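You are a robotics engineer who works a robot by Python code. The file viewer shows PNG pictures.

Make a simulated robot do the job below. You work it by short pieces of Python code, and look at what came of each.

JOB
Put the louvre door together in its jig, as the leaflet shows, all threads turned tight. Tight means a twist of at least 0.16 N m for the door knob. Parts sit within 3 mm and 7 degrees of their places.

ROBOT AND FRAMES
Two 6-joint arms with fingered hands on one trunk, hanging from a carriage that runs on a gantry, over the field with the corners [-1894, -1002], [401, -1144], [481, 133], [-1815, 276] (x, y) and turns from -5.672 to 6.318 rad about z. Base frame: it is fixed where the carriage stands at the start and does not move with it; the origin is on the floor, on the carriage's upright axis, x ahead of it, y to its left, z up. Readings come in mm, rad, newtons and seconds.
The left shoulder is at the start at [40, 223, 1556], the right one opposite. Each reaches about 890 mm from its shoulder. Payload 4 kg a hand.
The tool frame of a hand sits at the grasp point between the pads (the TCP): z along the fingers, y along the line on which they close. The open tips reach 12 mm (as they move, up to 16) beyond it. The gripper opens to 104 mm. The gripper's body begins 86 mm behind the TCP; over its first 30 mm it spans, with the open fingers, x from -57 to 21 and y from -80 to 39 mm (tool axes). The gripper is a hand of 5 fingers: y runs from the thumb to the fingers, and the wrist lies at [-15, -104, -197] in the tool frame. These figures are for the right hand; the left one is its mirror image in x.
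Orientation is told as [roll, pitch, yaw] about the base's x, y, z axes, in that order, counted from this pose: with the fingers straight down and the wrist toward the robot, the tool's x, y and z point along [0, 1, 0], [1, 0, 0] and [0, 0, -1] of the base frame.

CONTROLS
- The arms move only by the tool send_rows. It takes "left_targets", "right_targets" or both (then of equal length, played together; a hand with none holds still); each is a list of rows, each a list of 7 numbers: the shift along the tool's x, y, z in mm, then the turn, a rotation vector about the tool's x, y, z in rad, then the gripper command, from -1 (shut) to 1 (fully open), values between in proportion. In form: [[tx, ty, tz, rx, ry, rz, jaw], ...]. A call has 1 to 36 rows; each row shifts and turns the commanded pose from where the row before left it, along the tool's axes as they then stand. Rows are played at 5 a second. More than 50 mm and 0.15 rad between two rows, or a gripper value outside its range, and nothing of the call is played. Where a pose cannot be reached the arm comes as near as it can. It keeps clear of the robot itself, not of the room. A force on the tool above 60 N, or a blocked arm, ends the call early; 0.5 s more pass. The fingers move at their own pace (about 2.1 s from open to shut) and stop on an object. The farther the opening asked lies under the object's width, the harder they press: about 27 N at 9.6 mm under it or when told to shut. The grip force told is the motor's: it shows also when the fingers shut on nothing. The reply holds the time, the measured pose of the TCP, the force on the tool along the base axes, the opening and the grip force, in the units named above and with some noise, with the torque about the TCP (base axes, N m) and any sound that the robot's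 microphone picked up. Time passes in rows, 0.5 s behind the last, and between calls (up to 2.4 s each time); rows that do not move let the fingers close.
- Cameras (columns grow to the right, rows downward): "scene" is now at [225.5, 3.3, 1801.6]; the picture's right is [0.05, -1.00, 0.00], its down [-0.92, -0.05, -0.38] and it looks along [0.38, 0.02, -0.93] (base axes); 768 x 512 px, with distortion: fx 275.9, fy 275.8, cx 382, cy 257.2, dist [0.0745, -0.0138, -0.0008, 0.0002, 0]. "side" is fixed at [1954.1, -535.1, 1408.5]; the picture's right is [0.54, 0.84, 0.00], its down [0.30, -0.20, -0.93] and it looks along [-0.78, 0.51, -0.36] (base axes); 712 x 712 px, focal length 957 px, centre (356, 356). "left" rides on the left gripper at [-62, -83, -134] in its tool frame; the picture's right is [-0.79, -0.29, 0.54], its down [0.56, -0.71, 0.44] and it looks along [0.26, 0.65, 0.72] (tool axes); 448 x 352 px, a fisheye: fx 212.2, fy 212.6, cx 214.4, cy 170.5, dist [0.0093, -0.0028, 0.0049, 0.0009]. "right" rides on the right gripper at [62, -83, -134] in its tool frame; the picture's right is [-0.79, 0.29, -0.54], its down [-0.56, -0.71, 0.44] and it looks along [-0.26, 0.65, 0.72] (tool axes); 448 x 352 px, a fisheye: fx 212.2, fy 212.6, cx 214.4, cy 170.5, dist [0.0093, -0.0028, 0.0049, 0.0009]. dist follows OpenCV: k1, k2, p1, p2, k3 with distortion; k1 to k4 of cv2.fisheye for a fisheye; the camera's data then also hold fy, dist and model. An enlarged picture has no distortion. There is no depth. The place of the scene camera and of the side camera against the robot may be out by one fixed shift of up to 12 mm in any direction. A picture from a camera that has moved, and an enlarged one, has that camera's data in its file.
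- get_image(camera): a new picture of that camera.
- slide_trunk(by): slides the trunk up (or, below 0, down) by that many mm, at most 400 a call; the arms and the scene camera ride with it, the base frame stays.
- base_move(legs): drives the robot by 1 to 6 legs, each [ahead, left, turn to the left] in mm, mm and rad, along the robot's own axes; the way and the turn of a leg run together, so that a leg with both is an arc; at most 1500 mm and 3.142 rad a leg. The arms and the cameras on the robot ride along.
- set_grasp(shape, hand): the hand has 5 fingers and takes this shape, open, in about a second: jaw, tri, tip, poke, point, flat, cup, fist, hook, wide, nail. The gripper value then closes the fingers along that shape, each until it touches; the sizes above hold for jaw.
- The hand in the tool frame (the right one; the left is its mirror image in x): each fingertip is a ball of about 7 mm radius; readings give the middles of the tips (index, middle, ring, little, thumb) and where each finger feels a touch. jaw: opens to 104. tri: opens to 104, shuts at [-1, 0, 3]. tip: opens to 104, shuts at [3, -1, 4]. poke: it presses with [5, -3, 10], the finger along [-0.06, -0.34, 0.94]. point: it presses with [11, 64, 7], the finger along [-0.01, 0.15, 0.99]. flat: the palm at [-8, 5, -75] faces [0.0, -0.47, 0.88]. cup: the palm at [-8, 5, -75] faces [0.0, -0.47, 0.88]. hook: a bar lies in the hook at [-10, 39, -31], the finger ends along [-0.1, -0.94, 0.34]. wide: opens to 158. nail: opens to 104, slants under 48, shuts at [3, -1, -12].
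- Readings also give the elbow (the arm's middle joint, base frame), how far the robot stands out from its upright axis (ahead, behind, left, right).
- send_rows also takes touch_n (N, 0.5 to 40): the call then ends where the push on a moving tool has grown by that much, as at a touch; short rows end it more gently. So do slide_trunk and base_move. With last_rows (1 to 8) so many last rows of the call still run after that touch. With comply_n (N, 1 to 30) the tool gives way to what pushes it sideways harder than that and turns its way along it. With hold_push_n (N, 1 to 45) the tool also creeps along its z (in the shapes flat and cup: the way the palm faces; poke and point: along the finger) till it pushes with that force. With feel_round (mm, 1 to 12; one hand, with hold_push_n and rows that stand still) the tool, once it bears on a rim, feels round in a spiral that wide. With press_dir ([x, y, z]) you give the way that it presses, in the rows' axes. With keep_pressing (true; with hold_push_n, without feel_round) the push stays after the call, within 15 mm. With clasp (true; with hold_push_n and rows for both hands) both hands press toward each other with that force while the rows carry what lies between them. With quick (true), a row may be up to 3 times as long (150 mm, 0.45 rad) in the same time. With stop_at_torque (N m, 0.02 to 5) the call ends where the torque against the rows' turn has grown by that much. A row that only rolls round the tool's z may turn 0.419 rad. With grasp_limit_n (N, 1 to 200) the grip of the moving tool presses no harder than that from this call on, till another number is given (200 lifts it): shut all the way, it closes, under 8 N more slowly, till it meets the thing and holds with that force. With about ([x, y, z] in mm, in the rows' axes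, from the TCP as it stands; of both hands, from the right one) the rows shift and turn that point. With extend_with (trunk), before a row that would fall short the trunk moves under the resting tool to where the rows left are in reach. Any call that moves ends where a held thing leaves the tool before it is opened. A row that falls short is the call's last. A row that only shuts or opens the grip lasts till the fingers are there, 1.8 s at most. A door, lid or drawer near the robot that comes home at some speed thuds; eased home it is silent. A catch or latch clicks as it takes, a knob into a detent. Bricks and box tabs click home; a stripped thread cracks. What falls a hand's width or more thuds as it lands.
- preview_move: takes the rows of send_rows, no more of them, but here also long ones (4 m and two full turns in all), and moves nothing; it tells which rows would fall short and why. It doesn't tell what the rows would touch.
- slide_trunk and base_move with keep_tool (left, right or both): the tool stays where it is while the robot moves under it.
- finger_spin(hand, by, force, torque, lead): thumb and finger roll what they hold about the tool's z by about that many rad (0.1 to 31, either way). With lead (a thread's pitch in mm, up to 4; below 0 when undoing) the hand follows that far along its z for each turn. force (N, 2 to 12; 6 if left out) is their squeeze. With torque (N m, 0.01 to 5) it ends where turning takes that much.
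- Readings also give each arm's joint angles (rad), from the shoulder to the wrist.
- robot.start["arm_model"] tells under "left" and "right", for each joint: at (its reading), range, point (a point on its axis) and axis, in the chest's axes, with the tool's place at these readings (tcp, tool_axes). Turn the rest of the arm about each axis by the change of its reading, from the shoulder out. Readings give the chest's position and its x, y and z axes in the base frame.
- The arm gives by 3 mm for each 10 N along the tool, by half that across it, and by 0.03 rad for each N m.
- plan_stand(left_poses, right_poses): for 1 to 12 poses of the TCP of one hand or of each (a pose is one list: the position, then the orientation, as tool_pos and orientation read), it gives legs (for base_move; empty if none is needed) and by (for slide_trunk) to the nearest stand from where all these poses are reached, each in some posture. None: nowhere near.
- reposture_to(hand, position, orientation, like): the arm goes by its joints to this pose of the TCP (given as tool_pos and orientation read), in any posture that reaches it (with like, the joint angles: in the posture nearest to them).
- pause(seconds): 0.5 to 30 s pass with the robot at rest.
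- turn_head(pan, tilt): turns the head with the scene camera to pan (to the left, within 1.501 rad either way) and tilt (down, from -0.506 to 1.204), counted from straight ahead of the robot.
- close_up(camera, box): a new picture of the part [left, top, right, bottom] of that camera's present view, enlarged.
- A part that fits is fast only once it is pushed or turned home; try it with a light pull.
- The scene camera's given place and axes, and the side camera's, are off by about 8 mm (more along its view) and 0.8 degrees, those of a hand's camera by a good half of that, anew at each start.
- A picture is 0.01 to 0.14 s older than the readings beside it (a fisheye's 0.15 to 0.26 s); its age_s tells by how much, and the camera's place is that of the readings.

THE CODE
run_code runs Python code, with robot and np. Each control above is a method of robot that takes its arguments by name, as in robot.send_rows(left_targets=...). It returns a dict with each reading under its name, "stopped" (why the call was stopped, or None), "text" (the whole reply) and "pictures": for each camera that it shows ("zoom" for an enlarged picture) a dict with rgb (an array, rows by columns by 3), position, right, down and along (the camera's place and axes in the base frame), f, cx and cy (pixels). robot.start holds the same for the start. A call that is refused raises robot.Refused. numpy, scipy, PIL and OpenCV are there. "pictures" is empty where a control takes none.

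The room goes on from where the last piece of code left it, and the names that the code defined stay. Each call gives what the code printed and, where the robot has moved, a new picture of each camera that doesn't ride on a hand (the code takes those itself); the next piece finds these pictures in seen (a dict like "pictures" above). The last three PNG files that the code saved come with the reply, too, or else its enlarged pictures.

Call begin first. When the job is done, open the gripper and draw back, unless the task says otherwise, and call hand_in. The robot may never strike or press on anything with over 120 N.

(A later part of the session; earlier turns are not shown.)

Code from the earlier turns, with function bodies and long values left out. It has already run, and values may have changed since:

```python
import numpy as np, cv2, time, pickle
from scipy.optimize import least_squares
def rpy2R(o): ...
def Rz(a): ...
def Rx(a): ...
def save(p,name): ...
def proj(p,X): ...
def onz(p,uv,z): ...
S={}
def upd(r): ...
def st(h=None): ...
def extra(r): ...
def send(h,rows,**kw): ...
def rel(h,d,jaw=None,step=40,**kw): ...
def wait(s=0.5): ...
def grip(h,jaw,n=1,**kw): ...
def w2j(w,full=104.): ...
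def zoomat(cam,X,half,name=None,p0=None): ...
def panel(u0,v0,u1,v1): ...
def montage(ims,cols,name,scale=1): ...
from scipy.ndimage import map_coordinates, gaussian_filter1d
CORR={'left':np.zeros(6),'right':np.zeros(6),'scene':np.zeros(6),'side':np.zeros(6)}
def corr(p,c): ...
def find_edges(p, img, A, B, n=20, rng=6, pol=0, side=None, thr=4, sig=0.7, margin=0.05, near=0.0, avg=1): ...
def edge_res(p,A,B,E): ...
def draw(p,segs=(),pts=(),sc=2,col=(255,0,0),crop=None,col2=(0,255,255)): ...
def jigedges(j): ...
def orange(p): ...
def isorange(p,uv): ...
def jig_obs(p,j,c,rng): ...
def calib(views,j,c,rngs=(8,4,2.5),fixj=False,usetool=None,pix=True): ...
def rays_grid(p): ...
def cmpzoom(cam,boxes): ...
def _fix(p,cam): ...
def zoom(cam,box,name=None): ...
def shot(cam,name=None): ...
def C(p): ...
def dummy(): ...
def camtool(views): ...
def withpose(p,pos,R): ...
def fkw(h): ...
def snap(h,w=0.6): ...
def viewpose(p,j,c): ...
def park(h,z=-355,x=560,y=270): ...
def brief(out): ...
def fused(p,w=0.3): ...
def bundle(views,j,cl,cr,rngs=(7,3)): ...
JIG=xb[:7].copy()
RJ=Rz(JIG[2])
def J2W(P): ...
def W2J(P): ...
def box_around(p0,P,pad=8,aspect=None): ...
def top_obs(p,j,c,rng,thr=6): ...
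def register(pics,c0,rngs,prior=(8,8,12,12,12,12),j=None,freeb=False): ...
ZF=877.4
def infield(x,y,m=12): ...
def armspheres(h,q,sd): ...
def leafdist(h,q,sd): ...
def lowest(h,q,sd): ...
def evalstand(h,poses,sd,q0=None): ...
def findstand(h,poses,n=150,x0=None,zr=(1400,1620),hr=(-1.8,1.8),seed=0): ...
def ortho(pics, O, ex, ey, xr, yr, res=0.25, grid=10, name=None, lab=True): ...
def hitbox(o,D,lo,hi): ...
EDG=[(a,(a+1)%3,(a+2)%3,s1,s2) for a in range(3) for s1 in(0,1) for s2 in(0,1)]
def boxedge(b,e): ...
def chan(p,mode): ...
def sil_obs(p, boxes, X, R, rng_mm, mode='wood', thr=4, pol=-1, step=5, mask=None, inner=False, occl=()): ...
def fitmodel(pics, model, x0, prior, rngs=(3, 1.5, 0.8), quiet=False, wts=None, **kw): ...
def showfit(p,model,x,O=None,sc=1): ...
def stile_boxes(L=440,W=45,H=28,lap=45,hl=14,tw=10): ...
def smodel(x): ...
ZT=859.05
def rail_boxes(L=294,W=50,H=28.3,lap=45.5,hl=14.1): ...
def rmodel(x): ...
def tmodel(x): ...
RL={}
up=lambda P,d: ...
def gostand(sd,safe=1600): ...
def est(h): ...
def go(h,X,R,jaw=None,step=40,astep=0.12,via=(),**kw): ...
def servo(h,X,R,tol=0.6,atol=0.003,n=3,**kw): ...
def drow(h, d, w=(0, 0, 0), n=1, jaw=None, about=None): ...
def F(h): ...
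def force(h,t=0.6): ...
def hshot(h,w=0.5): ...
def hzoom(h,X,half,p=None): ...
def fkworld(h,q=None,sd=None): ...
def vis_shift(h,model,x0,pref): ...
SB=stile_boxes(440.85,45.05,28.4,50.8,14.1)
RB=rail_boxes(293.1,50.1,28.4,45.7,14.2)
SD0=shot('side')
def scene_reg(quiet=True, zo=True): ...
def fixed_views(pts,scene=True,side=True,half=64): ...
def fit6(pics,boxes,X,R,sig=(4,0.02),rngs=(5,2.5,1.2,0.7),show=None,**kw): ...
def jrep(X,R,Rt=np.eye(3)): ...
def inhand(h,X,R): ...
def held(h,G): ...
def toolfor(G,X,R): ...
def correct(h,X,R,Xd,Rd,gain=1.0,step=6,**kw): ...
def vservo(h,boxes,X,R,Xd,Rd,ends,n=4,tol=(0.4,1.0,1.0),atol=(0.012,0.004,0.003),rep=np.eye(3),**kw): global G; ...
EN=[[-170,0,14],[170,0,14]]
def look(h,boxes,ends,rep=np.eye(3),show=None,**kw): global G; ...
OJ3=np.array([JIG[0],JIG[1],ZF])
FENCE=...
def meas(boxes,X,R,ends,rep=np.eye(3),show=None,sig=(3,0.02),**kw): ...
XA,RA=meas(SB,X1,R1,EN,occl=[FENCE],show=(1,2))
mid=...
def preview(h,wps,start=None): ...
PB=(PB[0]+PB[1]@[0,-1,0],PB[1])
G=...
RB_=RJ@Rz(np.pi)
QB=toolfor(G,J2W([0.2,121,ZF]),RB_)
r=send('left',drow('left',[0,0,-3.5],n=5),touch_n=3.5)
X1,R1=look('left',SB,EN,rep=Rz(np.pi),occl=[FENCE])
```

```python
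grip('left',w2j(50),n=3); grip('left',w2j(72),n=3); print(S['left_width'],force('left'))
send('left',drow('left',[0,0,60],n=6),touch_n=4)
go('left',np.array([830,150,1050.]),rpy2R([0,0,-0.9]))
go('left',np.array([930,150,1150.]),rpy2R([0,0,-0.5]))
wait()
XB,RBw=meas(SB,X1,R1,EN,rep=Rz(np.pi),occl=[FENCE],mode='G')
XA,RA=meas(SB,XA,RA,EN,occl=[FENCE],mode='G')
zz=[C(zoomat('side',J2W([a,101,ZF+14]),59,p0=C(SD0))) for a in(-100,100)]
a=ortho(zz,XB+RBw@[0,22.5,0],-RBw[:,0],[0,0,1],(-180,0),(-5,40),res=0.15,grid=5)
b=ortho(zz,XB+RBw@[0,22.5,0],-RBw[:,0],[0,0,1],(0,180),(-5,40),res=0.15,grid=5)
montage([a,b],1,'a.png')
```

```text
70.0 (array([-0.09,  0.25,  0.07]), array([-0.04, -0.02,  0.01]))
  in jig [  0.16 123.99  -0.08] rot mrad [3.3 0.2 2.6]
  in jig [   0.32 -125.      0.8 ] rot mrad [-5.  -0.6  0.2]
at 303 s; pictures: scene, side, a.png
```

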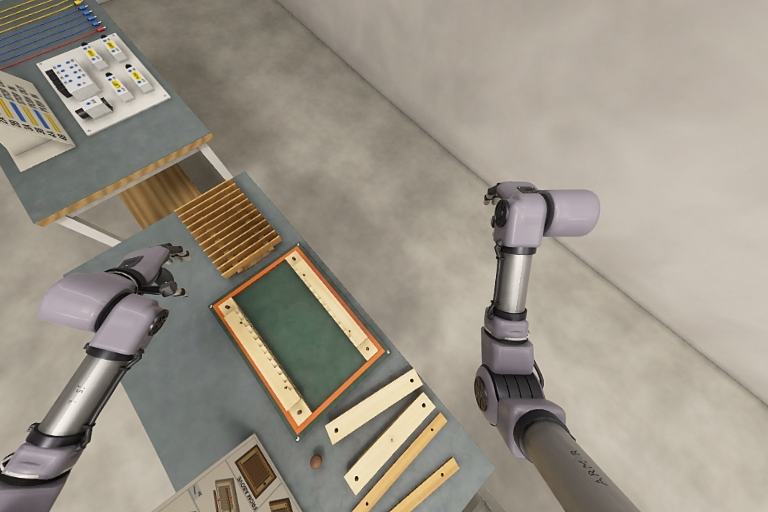

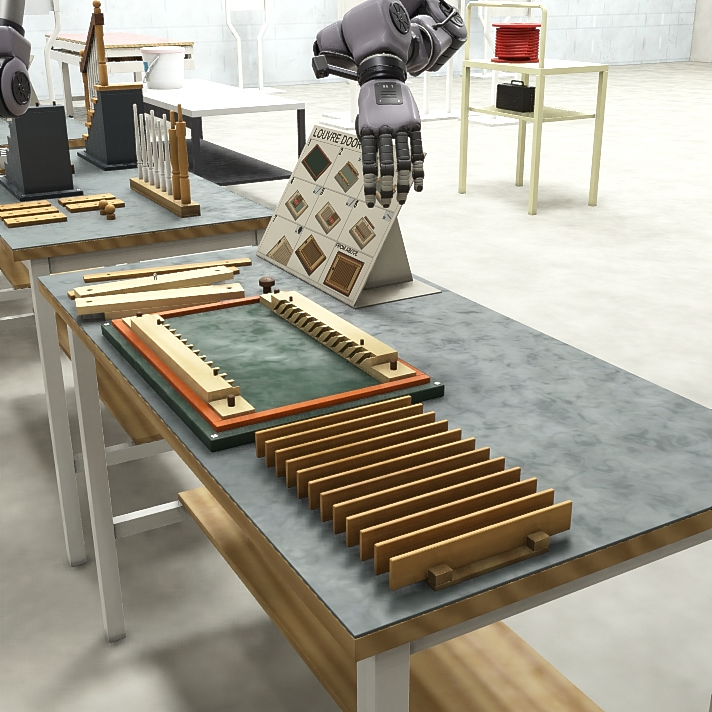

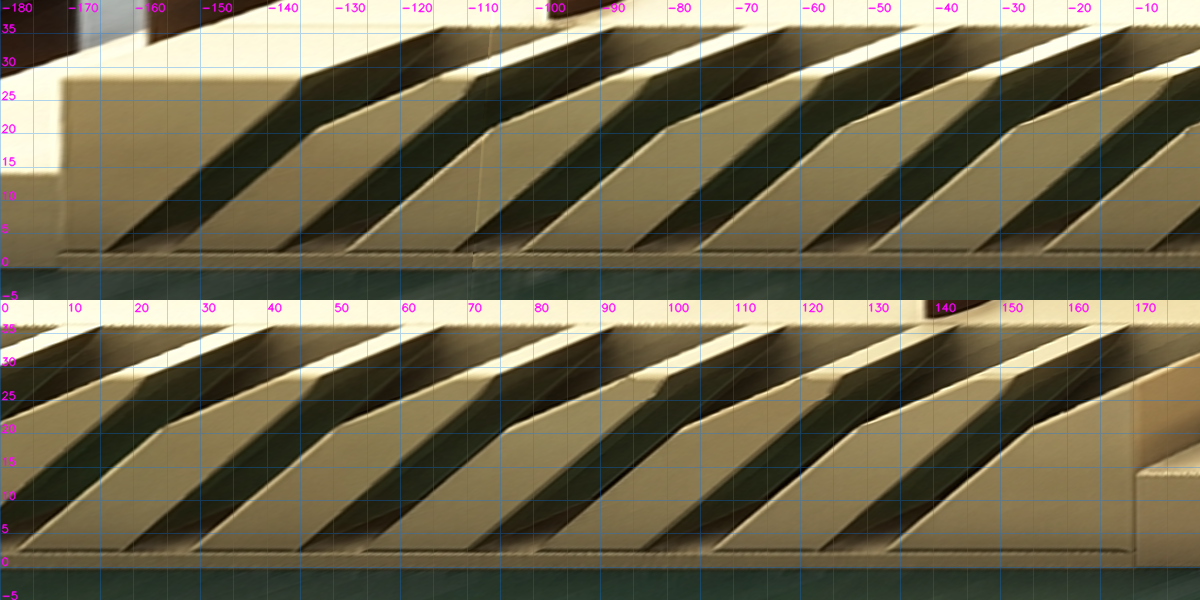

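```python
lib10=r'''
def chan(p,mode):
    a=p['rgb'].astype(float)
    if mode=='wood': return a[...,0]-a[...,2]*0.75
    if mode=='lum': return a.mean(-1)
    if mode=='G': return a[...,1]
    if mode=='R': return a[...,0]
    if mode=='orange': return a[...,0]-a[...,1]
    if mode=='B': return a[...,2]
FB=[((-235.55,-161.2,0),(235.55,161.2,8),1)]
def fence_mask(p,E):
    a=p['rgb'].astype(float); H,W=a.shape[:2]
    def px(d):
        u,v=np.round(E[:,1:3]+d*E[:,3:5]).astype(int).T; return a[np.clip(v,0,H-1),np.clip(u,0,W-1)]
    i=px(-2.5); o=px(3)
    return (i[:,0]>1.35*i[:,1])&(o[:,1]>o[:,0]*0.85)&(o[:,1]>o[:,2]*0.95)
def reg_fence(pics,prior=(1.5,1.5,1.5,3,3,3),rngs=(3,1.2),quiet=True):
    x=np.zeros(6)
    for rg in rngs:
        obs=[sil_obs(corr(p,x),FB,OJ3,RJ,rg,mode='orange',thr=4,mask=fence_mask) for p in pics]
        def res(x):
            r=np.concatenate([edge_res(corr(p,x),*[OJ3+RJ@v for v in boxedge(FB[0],e)],E)/k_ for p,O in zip(pics,obs) for bi,e,E,k_ in O]+[[]])/0.25
            return np.r_[np.sign(r)*np.sqrt(np.log1p(r*r))*0.5,x/prior]
        x=least_squares(res,x).x
    if not quiet: print('reg',np.round(x,2),[(e[0],e[3],e[4],len(E)) for O in obs for bi,e,E,k_ in O],'mad',np.median(np.abs(res(x)[:-6])))
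    return x
def scene_reg(quiet=True):
    sc=shot('scene'); c=CORR['scene'].copy()
    zj=[C(zoomat('scene',J2W([a,0,885]),95,p0=C(sc))) for a in(130,-130)]
    return sc,c+reg_fence(zj,quiet=quiet)
def disc(p,X,r,dark=True,normal=(0,0,1),rng=2.0,mode='lum',thr=3,arc=None):
    # centre of a round edge of radius r near X in the horizontal plane through X
    res=0.1; n=int((r+rng+2)/res); X=np.array(X,float)
    for it in range(3):
        an=np.linspace(0,2*np.pi,48,endpoint=False); s=np.arange(max(0.3,r-rng-1),r+rng+1,res)
        D=np.c_[np.cos(an),np.sin(an),0*an]; uv=proj(p,X+s[None,:,None]*D[:,None,:])
        pr=map_coordinates(chan(p,mode),[uv[...,1],uv[...,0]],order=1)
        g=gaussian_filter1d(pr,3,axis=1,order=1)*(1 if dark else -1); g[:,np.abs(s-r)>rng]=0
        k=g.argmax(1); rr=s[k]; w=g.max(1)>0.25*np.median(g.max(1))
        f=least_squares(lambda c:(np.hypot(rr*D[:,0]-c[0],rr*D[:,1]-c[1])-c[2])[w],[0,0,r],loss='cauchy',f_scale=0.15)
        X=X+[f.x[0],f.x[1],0]; rng=max(rng*0.6,0.8)
    return X,f.x[2],float(np.median(np.abs(f.fun)))
'''
open('lib10.py','w').write(lib10); exec(lib10)
sc,c=scene_reg(False); print(c)
zs4=[C(zoomat('side',J2W([a*225,b*150,885]),59,p0=C(SD0))) for a,b in((1,1),(1,-1),(-1,1),(-1,-1),(0,-1),(1,0))]
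reg_fence(zs4,quiet=False)
XB,RBw=meas(SB,XB,RBw,EN,rep=Rz(np.pi),occl=[FENCE],mode='G')
XA,RA=meas(SB,XA,RA,EN,occl=[FENCE],mode='G')
ims=[]
for a,b in((-1,1),(1,1),(-1,-1),(1,-1)):
    z=corr(zoomat('scene',J2W([a*195,b*124,890]),64,p0=corr(sc,c)),c)
    ims.append(ortho([z],J2W([0,0,ZF+14.1]),RJ[:,0],RJ[:,1],(a*185-45,a*185+45),(b*124-28,b*124+28),res=0.16,grid=5))
montage(ims,2,'a.png')
```

```text
reg [-2.4   3.5   1.9   1.14 -1.3  -0.23] [(0, 0, 1, 79), (0, 1, 1, 44), (1, 1, 1, 64), (0, 0, 1, 44), (0, 1, 1, 70), (1, 0, 0, 57), (2, 0, 0, 3)] mad 0.06602808153678684
[-2.029 -2.691 14.245 -6.803  6.284 -7.165]
reg [-0.09  0.11 -1.91  0.12 -0.15  0.04] [(0, 1, 1, 18), (1, 0, 1, 23), (2, 1, 1, 3), (0, 0, 0, 42), (1, 0, 1, 17), (0, 0, 0, 53), (2, 0, 0, 3), (0, 0, 0, 87), (2, 0, 0, 3), (1, 0, 1, 35)] mad 0.03557388619384376
  in jig [ -0.09 123.99  -0.1 ] rot mrad [4.6 0.5 3. ]
  in jig [   0.72 -124.56    0.09] rot mrad [-6.7  0.4  0.6]
at 303 s; pictures: a.png
```

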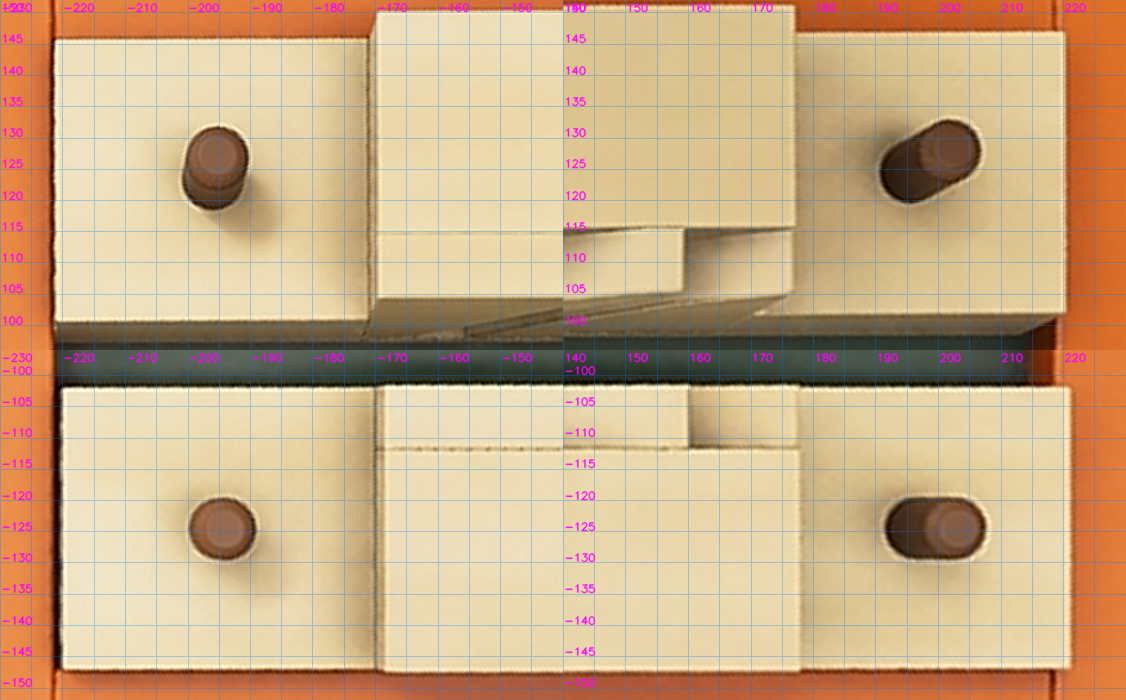

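```python
exec(open('lib10.py').read().replace("prior=(1.5,1.5,1.5,3,3,3)","prior=(5,5,5,3,3,3)")); 
PEG={'BL':[-195.9,123.2],'BR':[195.5,124.5],'AL':[-194.7,-124.6],'AR':[196.3,-124.6]}
park('left')
xp=RL['P']; PP=(np.array([xp[0],xp[1],ZT+22.5]),rpy2R([0,0,xp[3]-np.pi/2]))
sP=np.array([-140,-230,-0.1,1540.]); print(evalstand('left',[PP,up(PP,120)],sP))
gostand(sP)
go('left',*up(PP,45),via=[up(PP,150)],jaw=w2j(70)); wait(); print(est('left')[0]-PP[0])
p=hshot('left'); save(showfit(p,rmodel,RL['P'],sc=2),'a.png')
```

```text
(np.float64(0.4030718907356066), [array([ 0.193,  0.153,  0.   ,  1.074,  0.394, -0.655, -0.382]), array([ 0.09 ,  0.208,  0.   ,  1.572,  0.322, -1.025, -0.191])])
  trunk >  [ 303.6    127.1     -0.791 1600.7  ] 
  drive >  [-126.   -223.6    -0.08 1600.9 ] 
  trunk >  [-126.9  -223.7    -0.08 1542.1 ] 
[-0.016 -1.45  46.371]
at 316 s; pictures: scene, side, a.png
```

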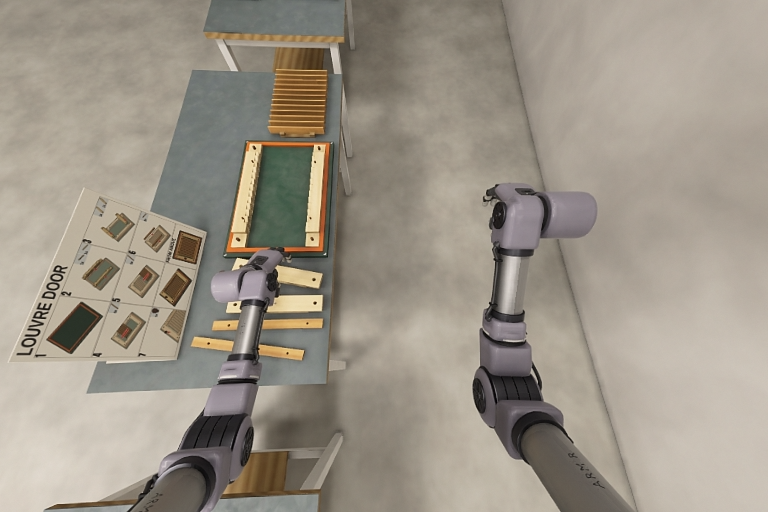

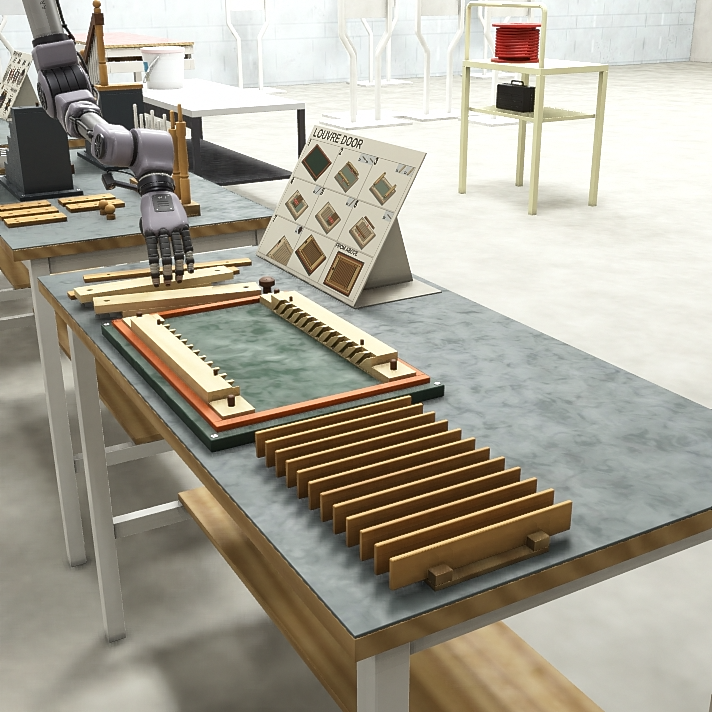

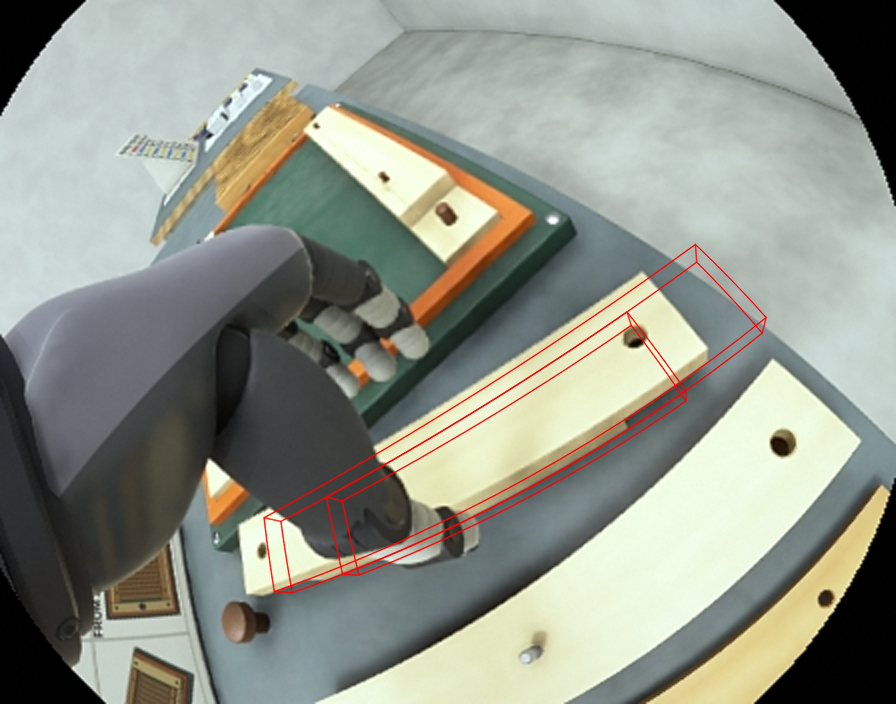

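```python
st('left')
p=hshot('left')
for uv in [(641,272),(708,354),(241,519),(247,594)]: print(onz(p,(uv[0]/2-0.25,uv[1]/2-0.25),ZT+28.4))
print('hole',onz(p,(635/2,336/2),ZT+28.4),onz(p,(262/2,551/2),ZT+28.4))
sc,c=scene_reg(False)
zr=[corr(zoomat('scene',X,64,p0=corr(sc,c)),c) for X in ([260,130,880],[370,200,880],[370,0,880])]
ortho(zr,[0,0,ZT+28.3],[0,-1,0],[1,0,0],(-320,100),(150,490),res=0.45,grid=20,name='a.png');
XB,RBw=meas(SB,XB,RBw,EN,rep=Rz(np.pi),occl=[FENCE],mode='G')
XA,RA=meas(SB,XA,RA,EN,occl=[FENCE],mode='G')
```

```text
left pos [403.4, 45.6, 927.8] ori [-0.001, 0.001, -0.261] F [-0.3, -0.1, -0.5] T [-0.04, 0.01, 0.0] w 68.9 g 0.0 q [ 0.11  0.13  0.    1.33  0.31 -0.82 -0.3 ]
[401.252 -72.171 887.45 ]
[350.843 -57.765 887.45 ]
[479.225 205.997 887.45 ]
[428.237 222.767 887.45 ]
hole [381.655 -44.376 887.45 ] [445.081 194.146 887.45 ]
reg [ 2.32  3.1  -1.3   1.44 -0.33 -0.9 ] [(0, 0, 0, 75), (0, 1, 1, 75), (1, 1, 1, 64), (2, 1, 0, 3), (0, 0, 0, 77), (0, 1, 1, 76), (1, 0, 0, 45), (2, 0, 1, 3)] mad 0.06844597336438907
  in jig [ -1.23 123.62   0.2 ] rot mrad [ 3.7 -2.3  0.4]
  in jig [  -1.03 -125.86    1.81] rot mrad [-6.3 -0.3  0. ]
at 317 s; pictures: scene, side, a.png
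```

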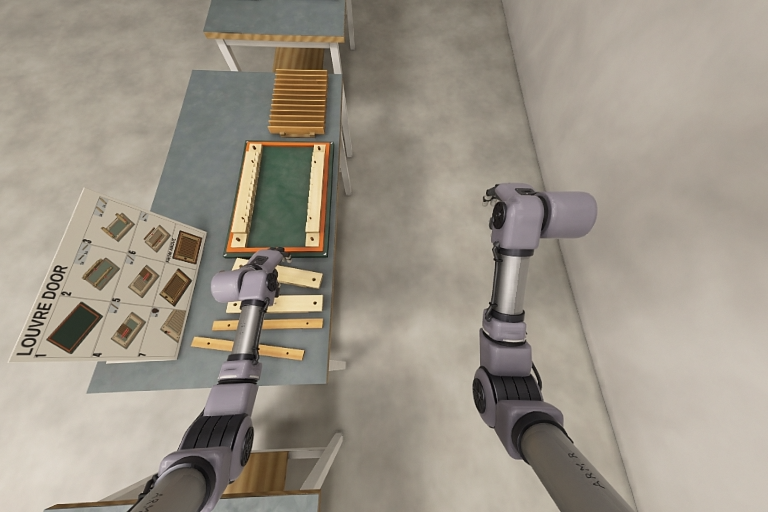

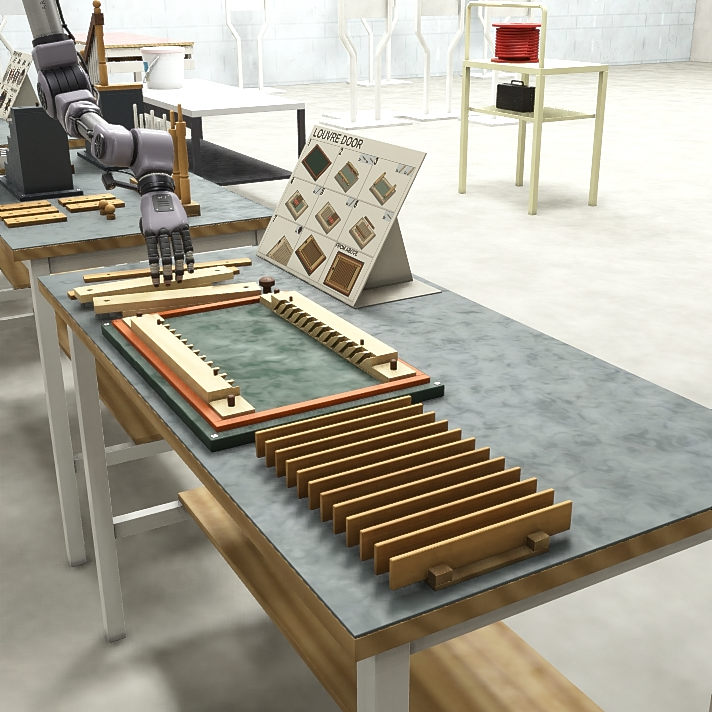

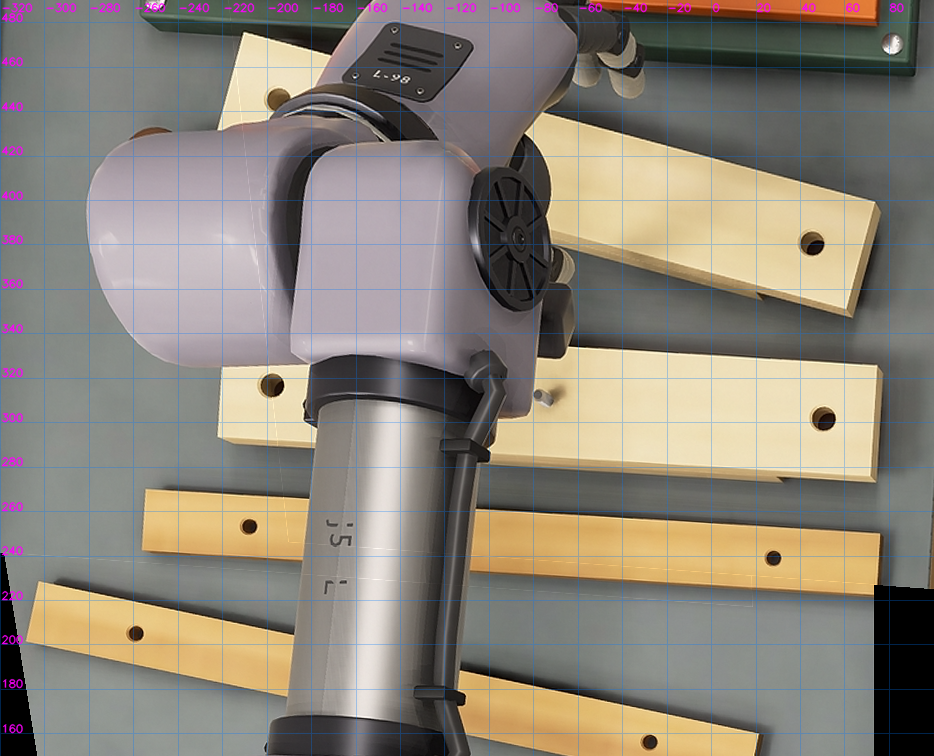

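```python
def flat(boxes,z): return lambda x:(boxes,np.array([x[0],x[1],z]),Rz(x[2]))
def refit(h,boxes,x0,z=None,rngs=(6,3,1.5),**kw):
    z=ZT if z is None else z
    p=hshot(h); x,obs=fitmodel([p],flat(boxes,z),x0,[6,6,0.04],rngs=rngs,**kw); return x,p,obs
xp,p,obs=refit('left',RB,[413.4,74.9,1.307])
PP=(np.array([xp[0],xp[1],ZT+22.5]),rpy2R([0,0,xp[2]-np.pi/2]))
go('left',*up(PP,40)); xp2,p,obs=refit('left',RB,xp,rngs=(3,1.5))
assert np.abs(xp2-xp)[:2].max()<3
r=go('left',*PP,step=10,touch_n=5); wait(); print(est('left')[0]-PP[0])
if not r['stopped']:
    grip('left',w2j(56),n=2); r=grip('left',-1,n=6); print(extra(r)); st('left')
    send('left',drow('left',[0,0,30],n=5)); print(force('left')); st('left')
    Xt,Rt=est('left'); X0=np.array([xp[0],xp[1],Xt[2]-22.5]); Rr=Rz(xp[2])
    pics=[hshot('left')]+fixed_views([X0+Rr@[a,0,14] for a in(-100,100)],scene=False)
    X1,R1=fit6(pics,RB,X0,Rr,inner=True,show=(0,1),sig=(4,0.04),rngs=(5,3,2,1)); G=inhand('left',X1,R1); print(G)
```

```text
fit [415.0538, 75.281, 1.3082] n/mad [(121, 0.15)] sd [0.056, 0.106, 0.001]
fit [415.0073, 74.9032, 1.3091] n/mad [(122, 0.24)] sd [0.063, 0.128, 0.001]
[-0.405  1.649 -2.358]
left_mean force: [0.0, 0.07, -0.17] | left_touch: [[-7.5, 25.0, 4.2], [10.3, 23.2, 3.7], [28.0, 24.1, -0.1], [49.1, 23.9, -9.9], [-0.3, -24.8, 3.1]] | right_mean force: [-0.08, -0.07, 0.03] | left joints allow a turn about the tool's z of: [0.698, -1.745]
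left pos [413.7, 76.6, 879.6] ori [0.001, -0.002, -0.266] F [-0.2, -0.9, -0.2] T [0.03, 0.02, -0.05] w 39.5 g 27.2 q [ 0.22  0.18  0.    1.02  0.47 -0.64 -0.46]
(array([ 0.19, -0.08, -2.1 ]), array([-0.02,  0.01, -0.01]))
left pos [414.8, 74.6, 909.9] ori [0.001, -0.002, -0.266] F [0.2, 0.2, -2.2] T [-0.02, 0.01, -0.01] w 39.4 g 27.1 q [ 0.17  0.18  0.    1.18  0.42 -0.74 -0.38]
fit [-0.5934, -1.3958, 3.162, -0.0076, 0.0016, 0.0223] n/mad [(164, 0.08), (100, 0.17), (83, 0.11)] sd [0.046, 0.057, 0.028, 0.0, 0.001, 0.0]
(array([-0.571,  0.011, 19.338]), array([[ 1.   , -0.026,  0.008],
       [-0.026, -1.   ,  0.001],
       [ 0.008, -0.002, -1.   ]]))
at 327 s; pictures: scene, side, a.png
```

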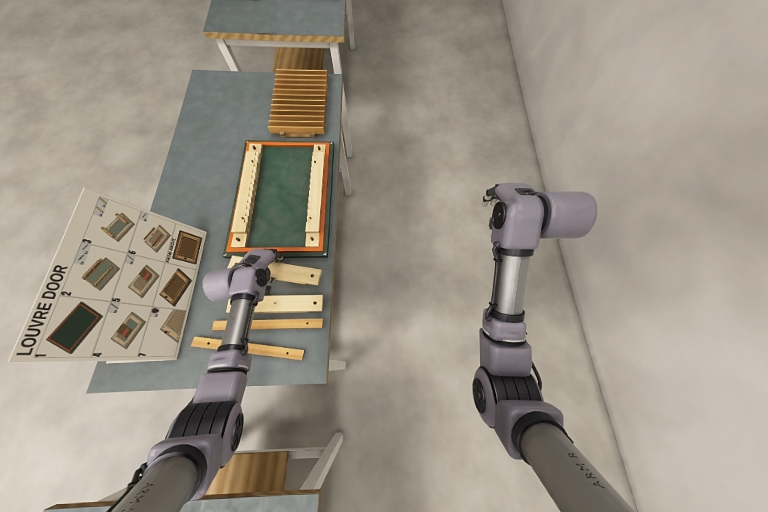

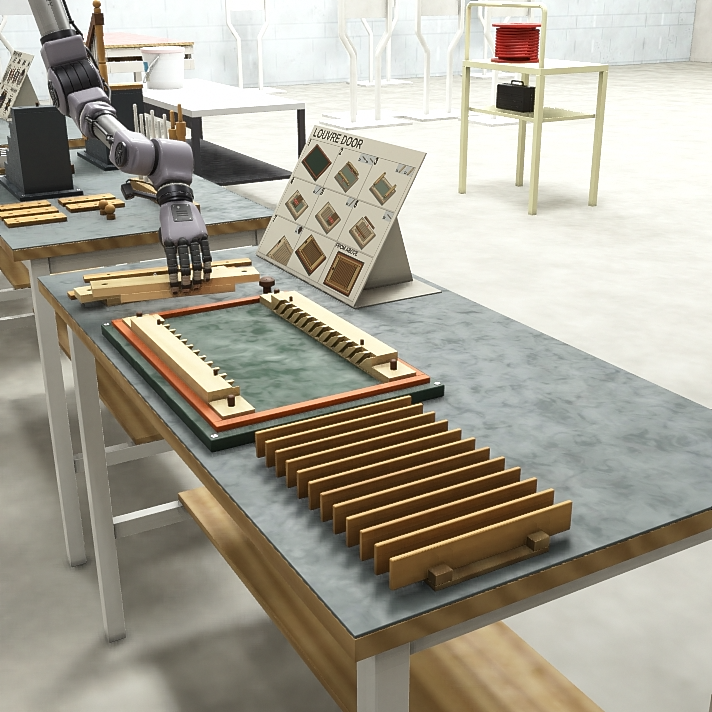

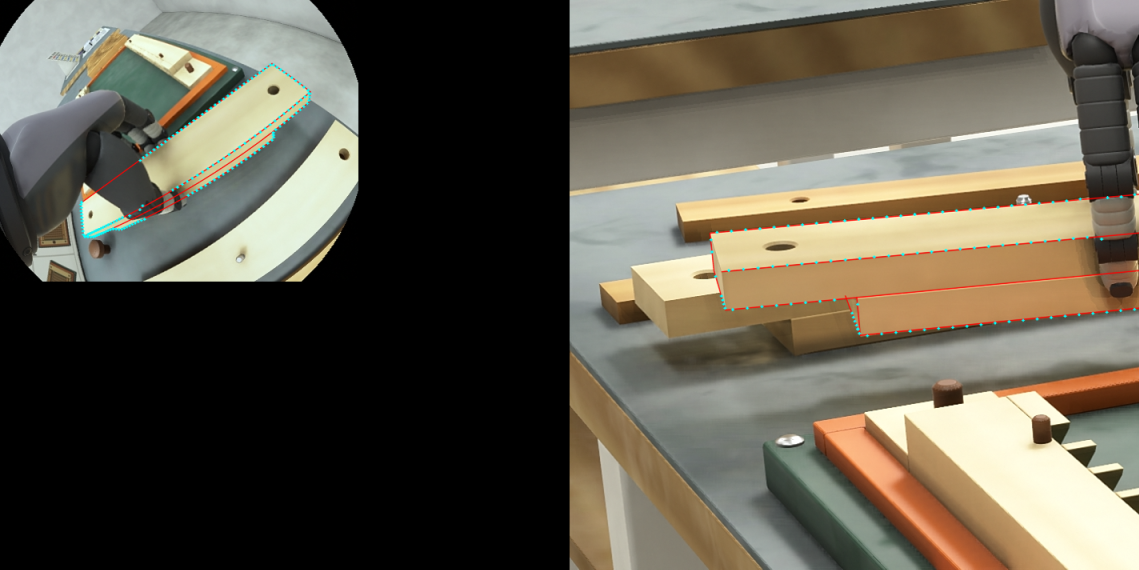

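```python
RP_=RJ@Rz(np.pi/2+0.003); XP_=J2W([195.9,0,ZF])
rel('left',[0,0,90],step=20)
QP=toolfor(G,XP_,RP_); sQ=np.array([370,-220,-0.1,1550.]); print(evalstand('left',[QP,up(QP,120)],sQ))
gostand(sQ)
go('left',*up(QP,28),via=[up(QP,100)],step=20)
STI=[(XA,RJ,[b[:2] for b in SB]),(XB,RB_,[b[:2] for b in SB])]
XA=J2W([0.6,-124.6,ZF]); RA=RJ.copy(); XB=J2W([-0.1,123.9,ZF]); RBw=RJ@Rz(np.pi+0.003)
STI=[(XA,RA,[b[:2] for b in SB]),(XB,RBw,[b[:2] for b in SB])]
ER=[[-110,0,20],[110,0,20]]
X1,R1=look('left',RB,ER,rep=Rz(np.pi/2),show=(0,1,2,3),occl=STI+[FENCE],mode='G')
p=hshot('left'); save(draw(p,[(X1+R1@boxedge(b,e)[0],X1+R1@boxedge(b,e)[1]) for b in RB[:1] for e in EDG]+[e[:2] for e in jigedges(JIG)[:4]],sc=2),'b.png')
```

```text
(np.float64(0.3689538410363521), [array([ 0.203,  0.119,  0.   ,  1.045,  0.16 , -0.606, -0.073]), array([ 0.11 ,  0.164,  0.   ,  1.548,  0.147, -1.011,  0.014])])
  trunk > left_touch: [[-7.7, 25.6, 3.8], [10.1, 24.5, 3.4], [27.0, 24.2, 0.3], [49.7, 22.6, -8.7], [0.1, -24.9, 2.7]] [-126.2  -223.3    -0.08 1598.7 ] 
  drive > left_touch: [[-8.6, 25.5, 4.3], [10.3, 24.1, 4.4], [27.9, 23.7, 0.5], [49.2, 22.3, -9.2], [0.1, -24.7, 3.7]] [ 368.9   -217.8     -0.091 1596.8  ] 
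  trunk > left_touch: [[-7.5, 25.1, 3.4], [10.5, 24.3, 4.7], [28.5, 23.7, 1.1], [48.6, 22.3, -9.1], [0.6, -25.2, 3.5]] [ 367.6   -217.4     -0.091 1553.   ] 
  in jig [197.14  -1.23  27.3 ] rot mrad [-2.9  1.4  6.9]
  F [ 0.29  0.2  -2.58] T [0.02, -0.01, 0.0] n 317
at 339 s; pictures: scene, side, a.png, b.png
```

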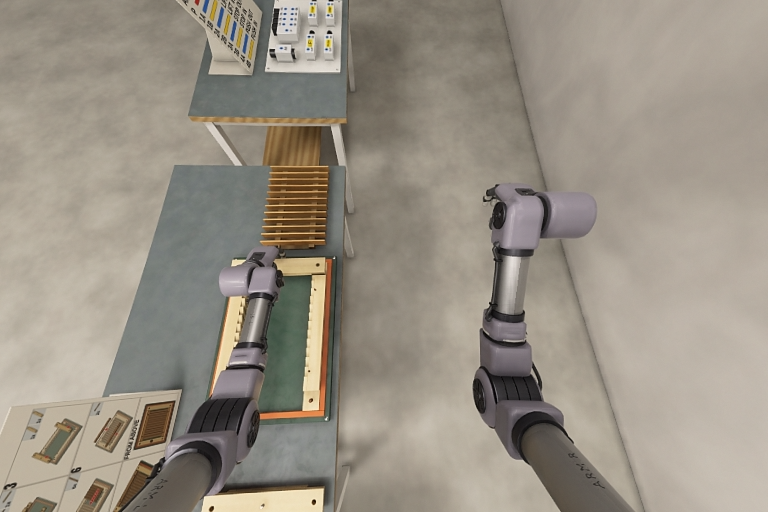

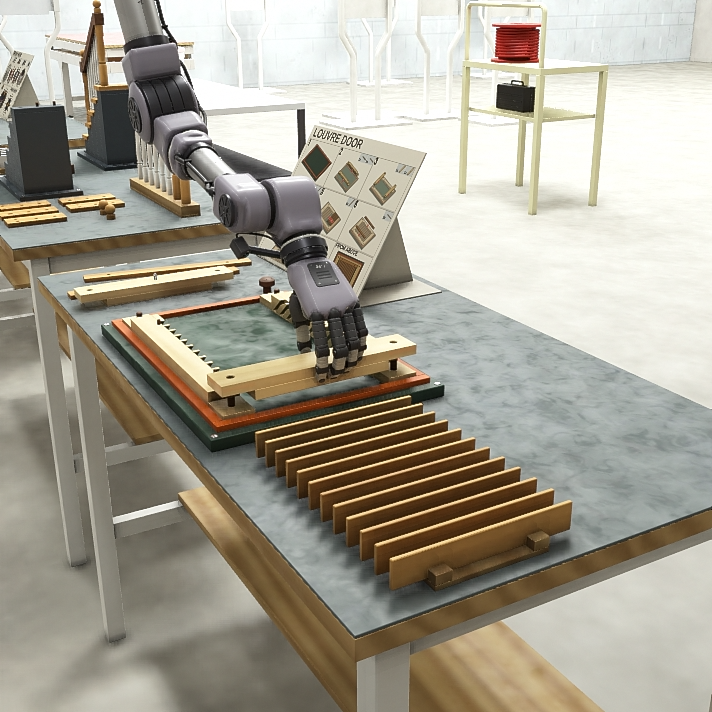

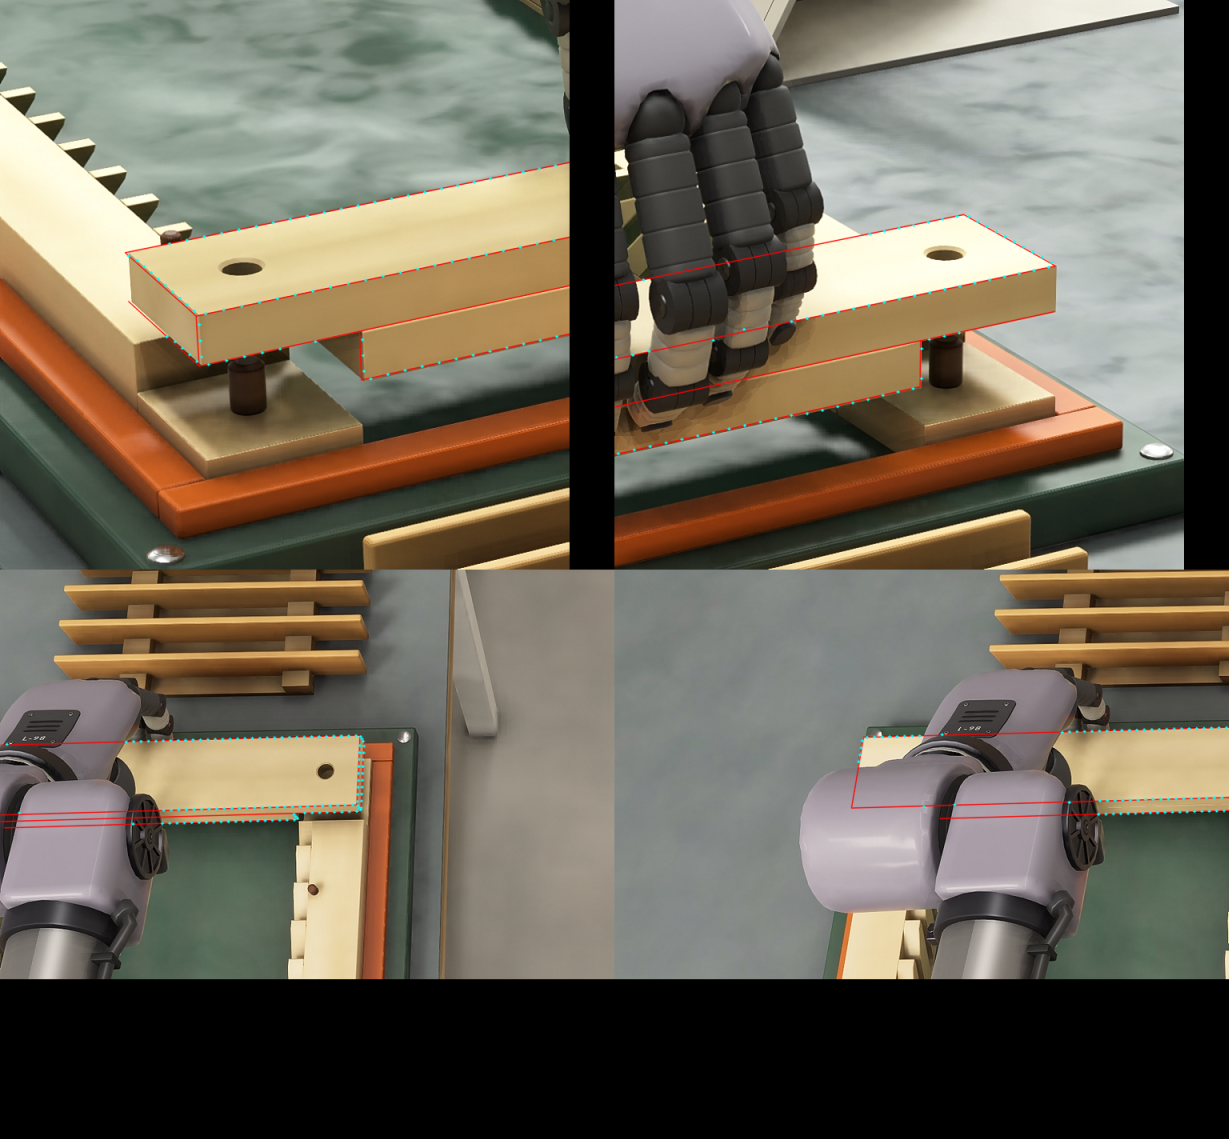

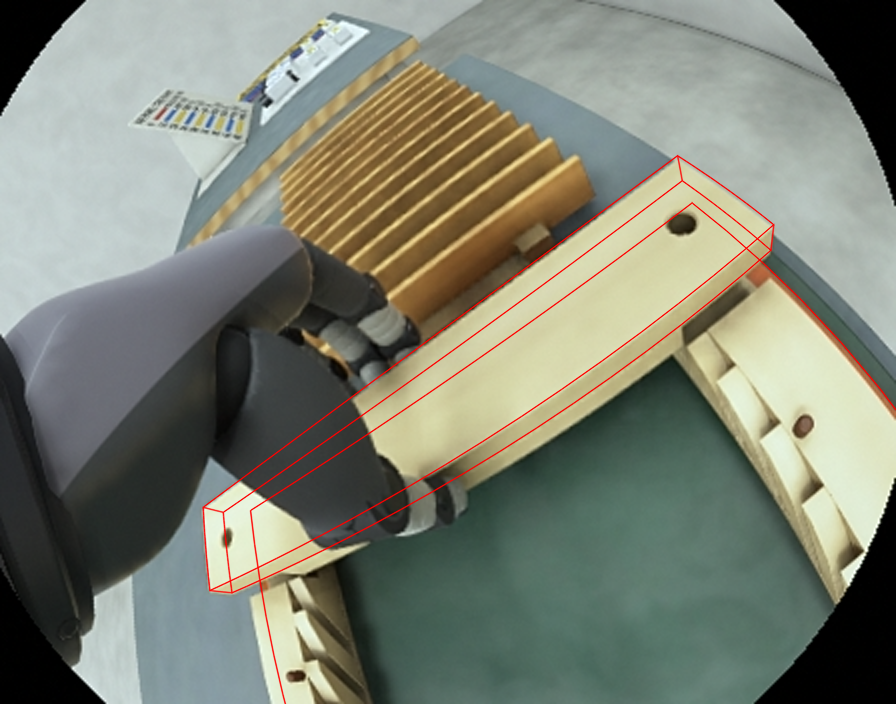

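```python
X1,R1=vservo('left',RB,X1,R1,J2W([195.8,0,ZF+16.5]),RP_,ER,rep=Rz(np.pi/2),tol=(0.55,0.55,1.2),atol=(0.008,0.015,0.005),occl=STI+[FENCE],mode='G')
r=send('left',drow('left',[0,0,-12],n=12),touch_n=6); print(r['stopped'])
X1,R1=look('left',RB,ER,rep=Rz(np.pi/2),occl=STI+[FENCE],mode='G',show=(0,1))
```

```text
in jig [196.37   0.12  17.51] rot mrad [-1.8  1.2  7.7]
  in jig [196.46   0.06  15.93] rot mrad [ 2.9 -2.4  4.4]
  in jig [196.05   0.09  17.08] rot mrad [ 1.6 -2.6  3.1]
None
  in jig [194.96   0.07   7.97] rot mrad [-21.3   9.    8.4]
  F [-0.56 -1.04  1.89] T [-0.02, -0.01, 0.02] n 218
at 346 s; pictures: scene, side, a.png
```

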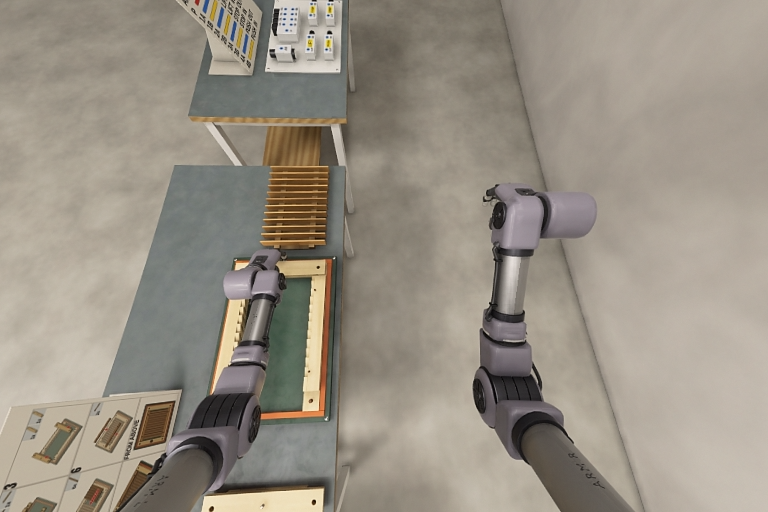

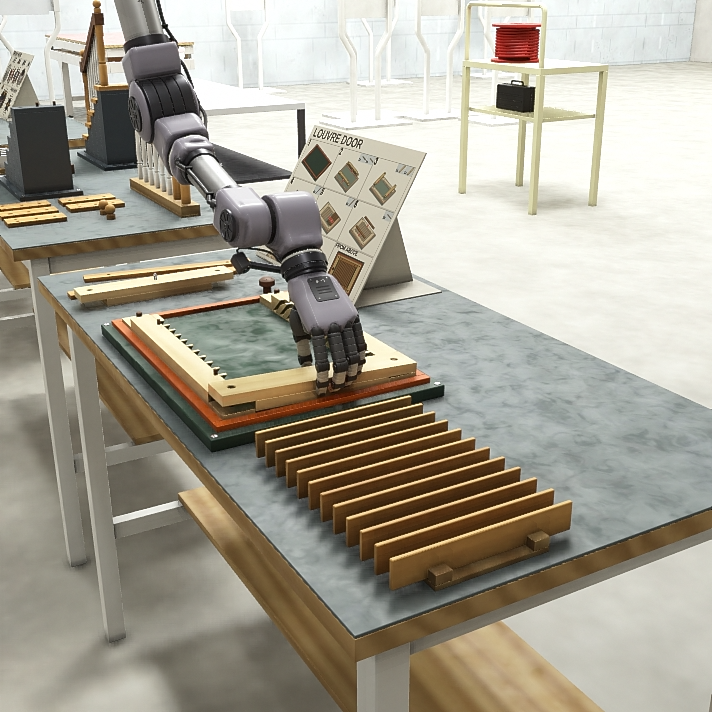

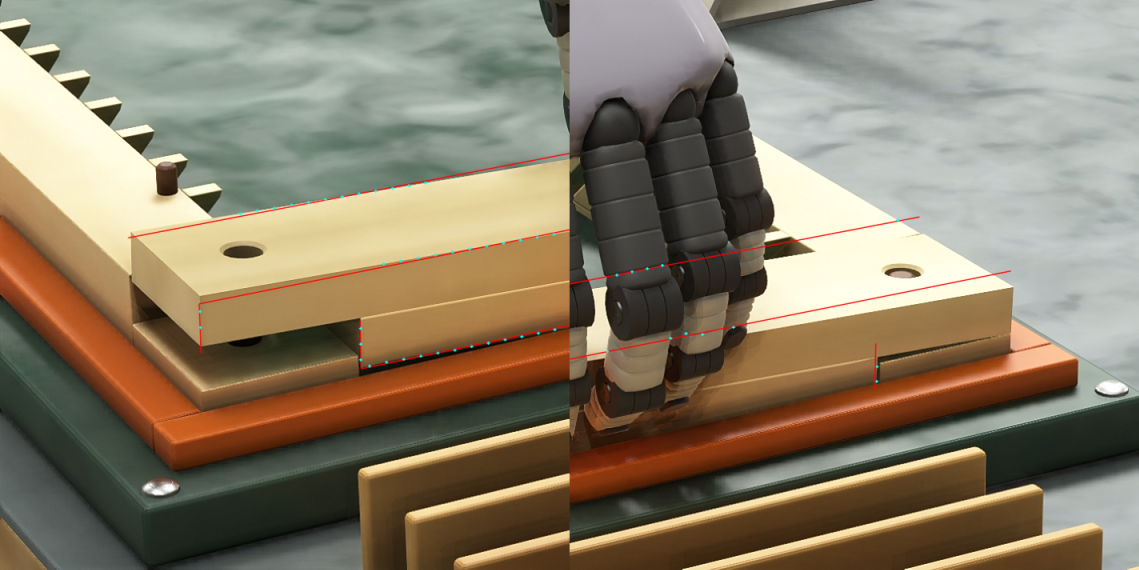

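```python
X0=J2W([195.5,0,ZF+7]); Rr=RJ@Rx(-0.05)@Rz(np.pi/2)
pics=fixed_views([X0+Rr@e for e in ER]); X1,R1=fit6(pics,RB,X0,Rr,inner=True,rngs=(2.5,1.5,0.7),occl=STI+[FENCE],mode='G'); jrep(X1,R1,Rz(np.pi/2))
for s_ in(-1,1): print('hole',W2J(X1+R1@[s_*124.05,0,14.2])-[0,0,ZF],'corner',W2J(X1+R1@[s_*146,25,14.2])-[0,0,ZF])
p=hshot('left'); z=hzoom('left',J2W([180,-124,ZF+30]),40,p)
z2=zoomat('side',J2W([195,-124,ZF+20]),30,p0=C(SD0)); z3=zoomat('scene',J2W([195,-124,ZF+20]),25,p0=C(shot('scene')))
montage([cv2.resize(z['rgb'],(560,560)),cv2.resize(z2['rgb'],(560,560)),cv2.resize(z3['rgb'][:,128:640],(560,560))],3,'a.png',0.8)
```

```text
fit [0.1937, -0.1246, -0.5773, 0.0071, 0.001, 0.0007] n/mad [(89, 0.11), (51, 0.07), (102, 0.13), (77, 0.08)] sd [0.04, 0.061, 0.031, 0.0, 0.001, 0.0]
  in jig [195.7   -0.11   6.42] rot mrad [-42.9   1.4   0.7]
hole [ 195.818 -123.439   25.933] corner [ 170.835 -145.387   26.911]
hole [195.624 124.432  15.286] corner [170.607 146.344  14.381]
at 347 s; pictures: scene, side, a.png
```

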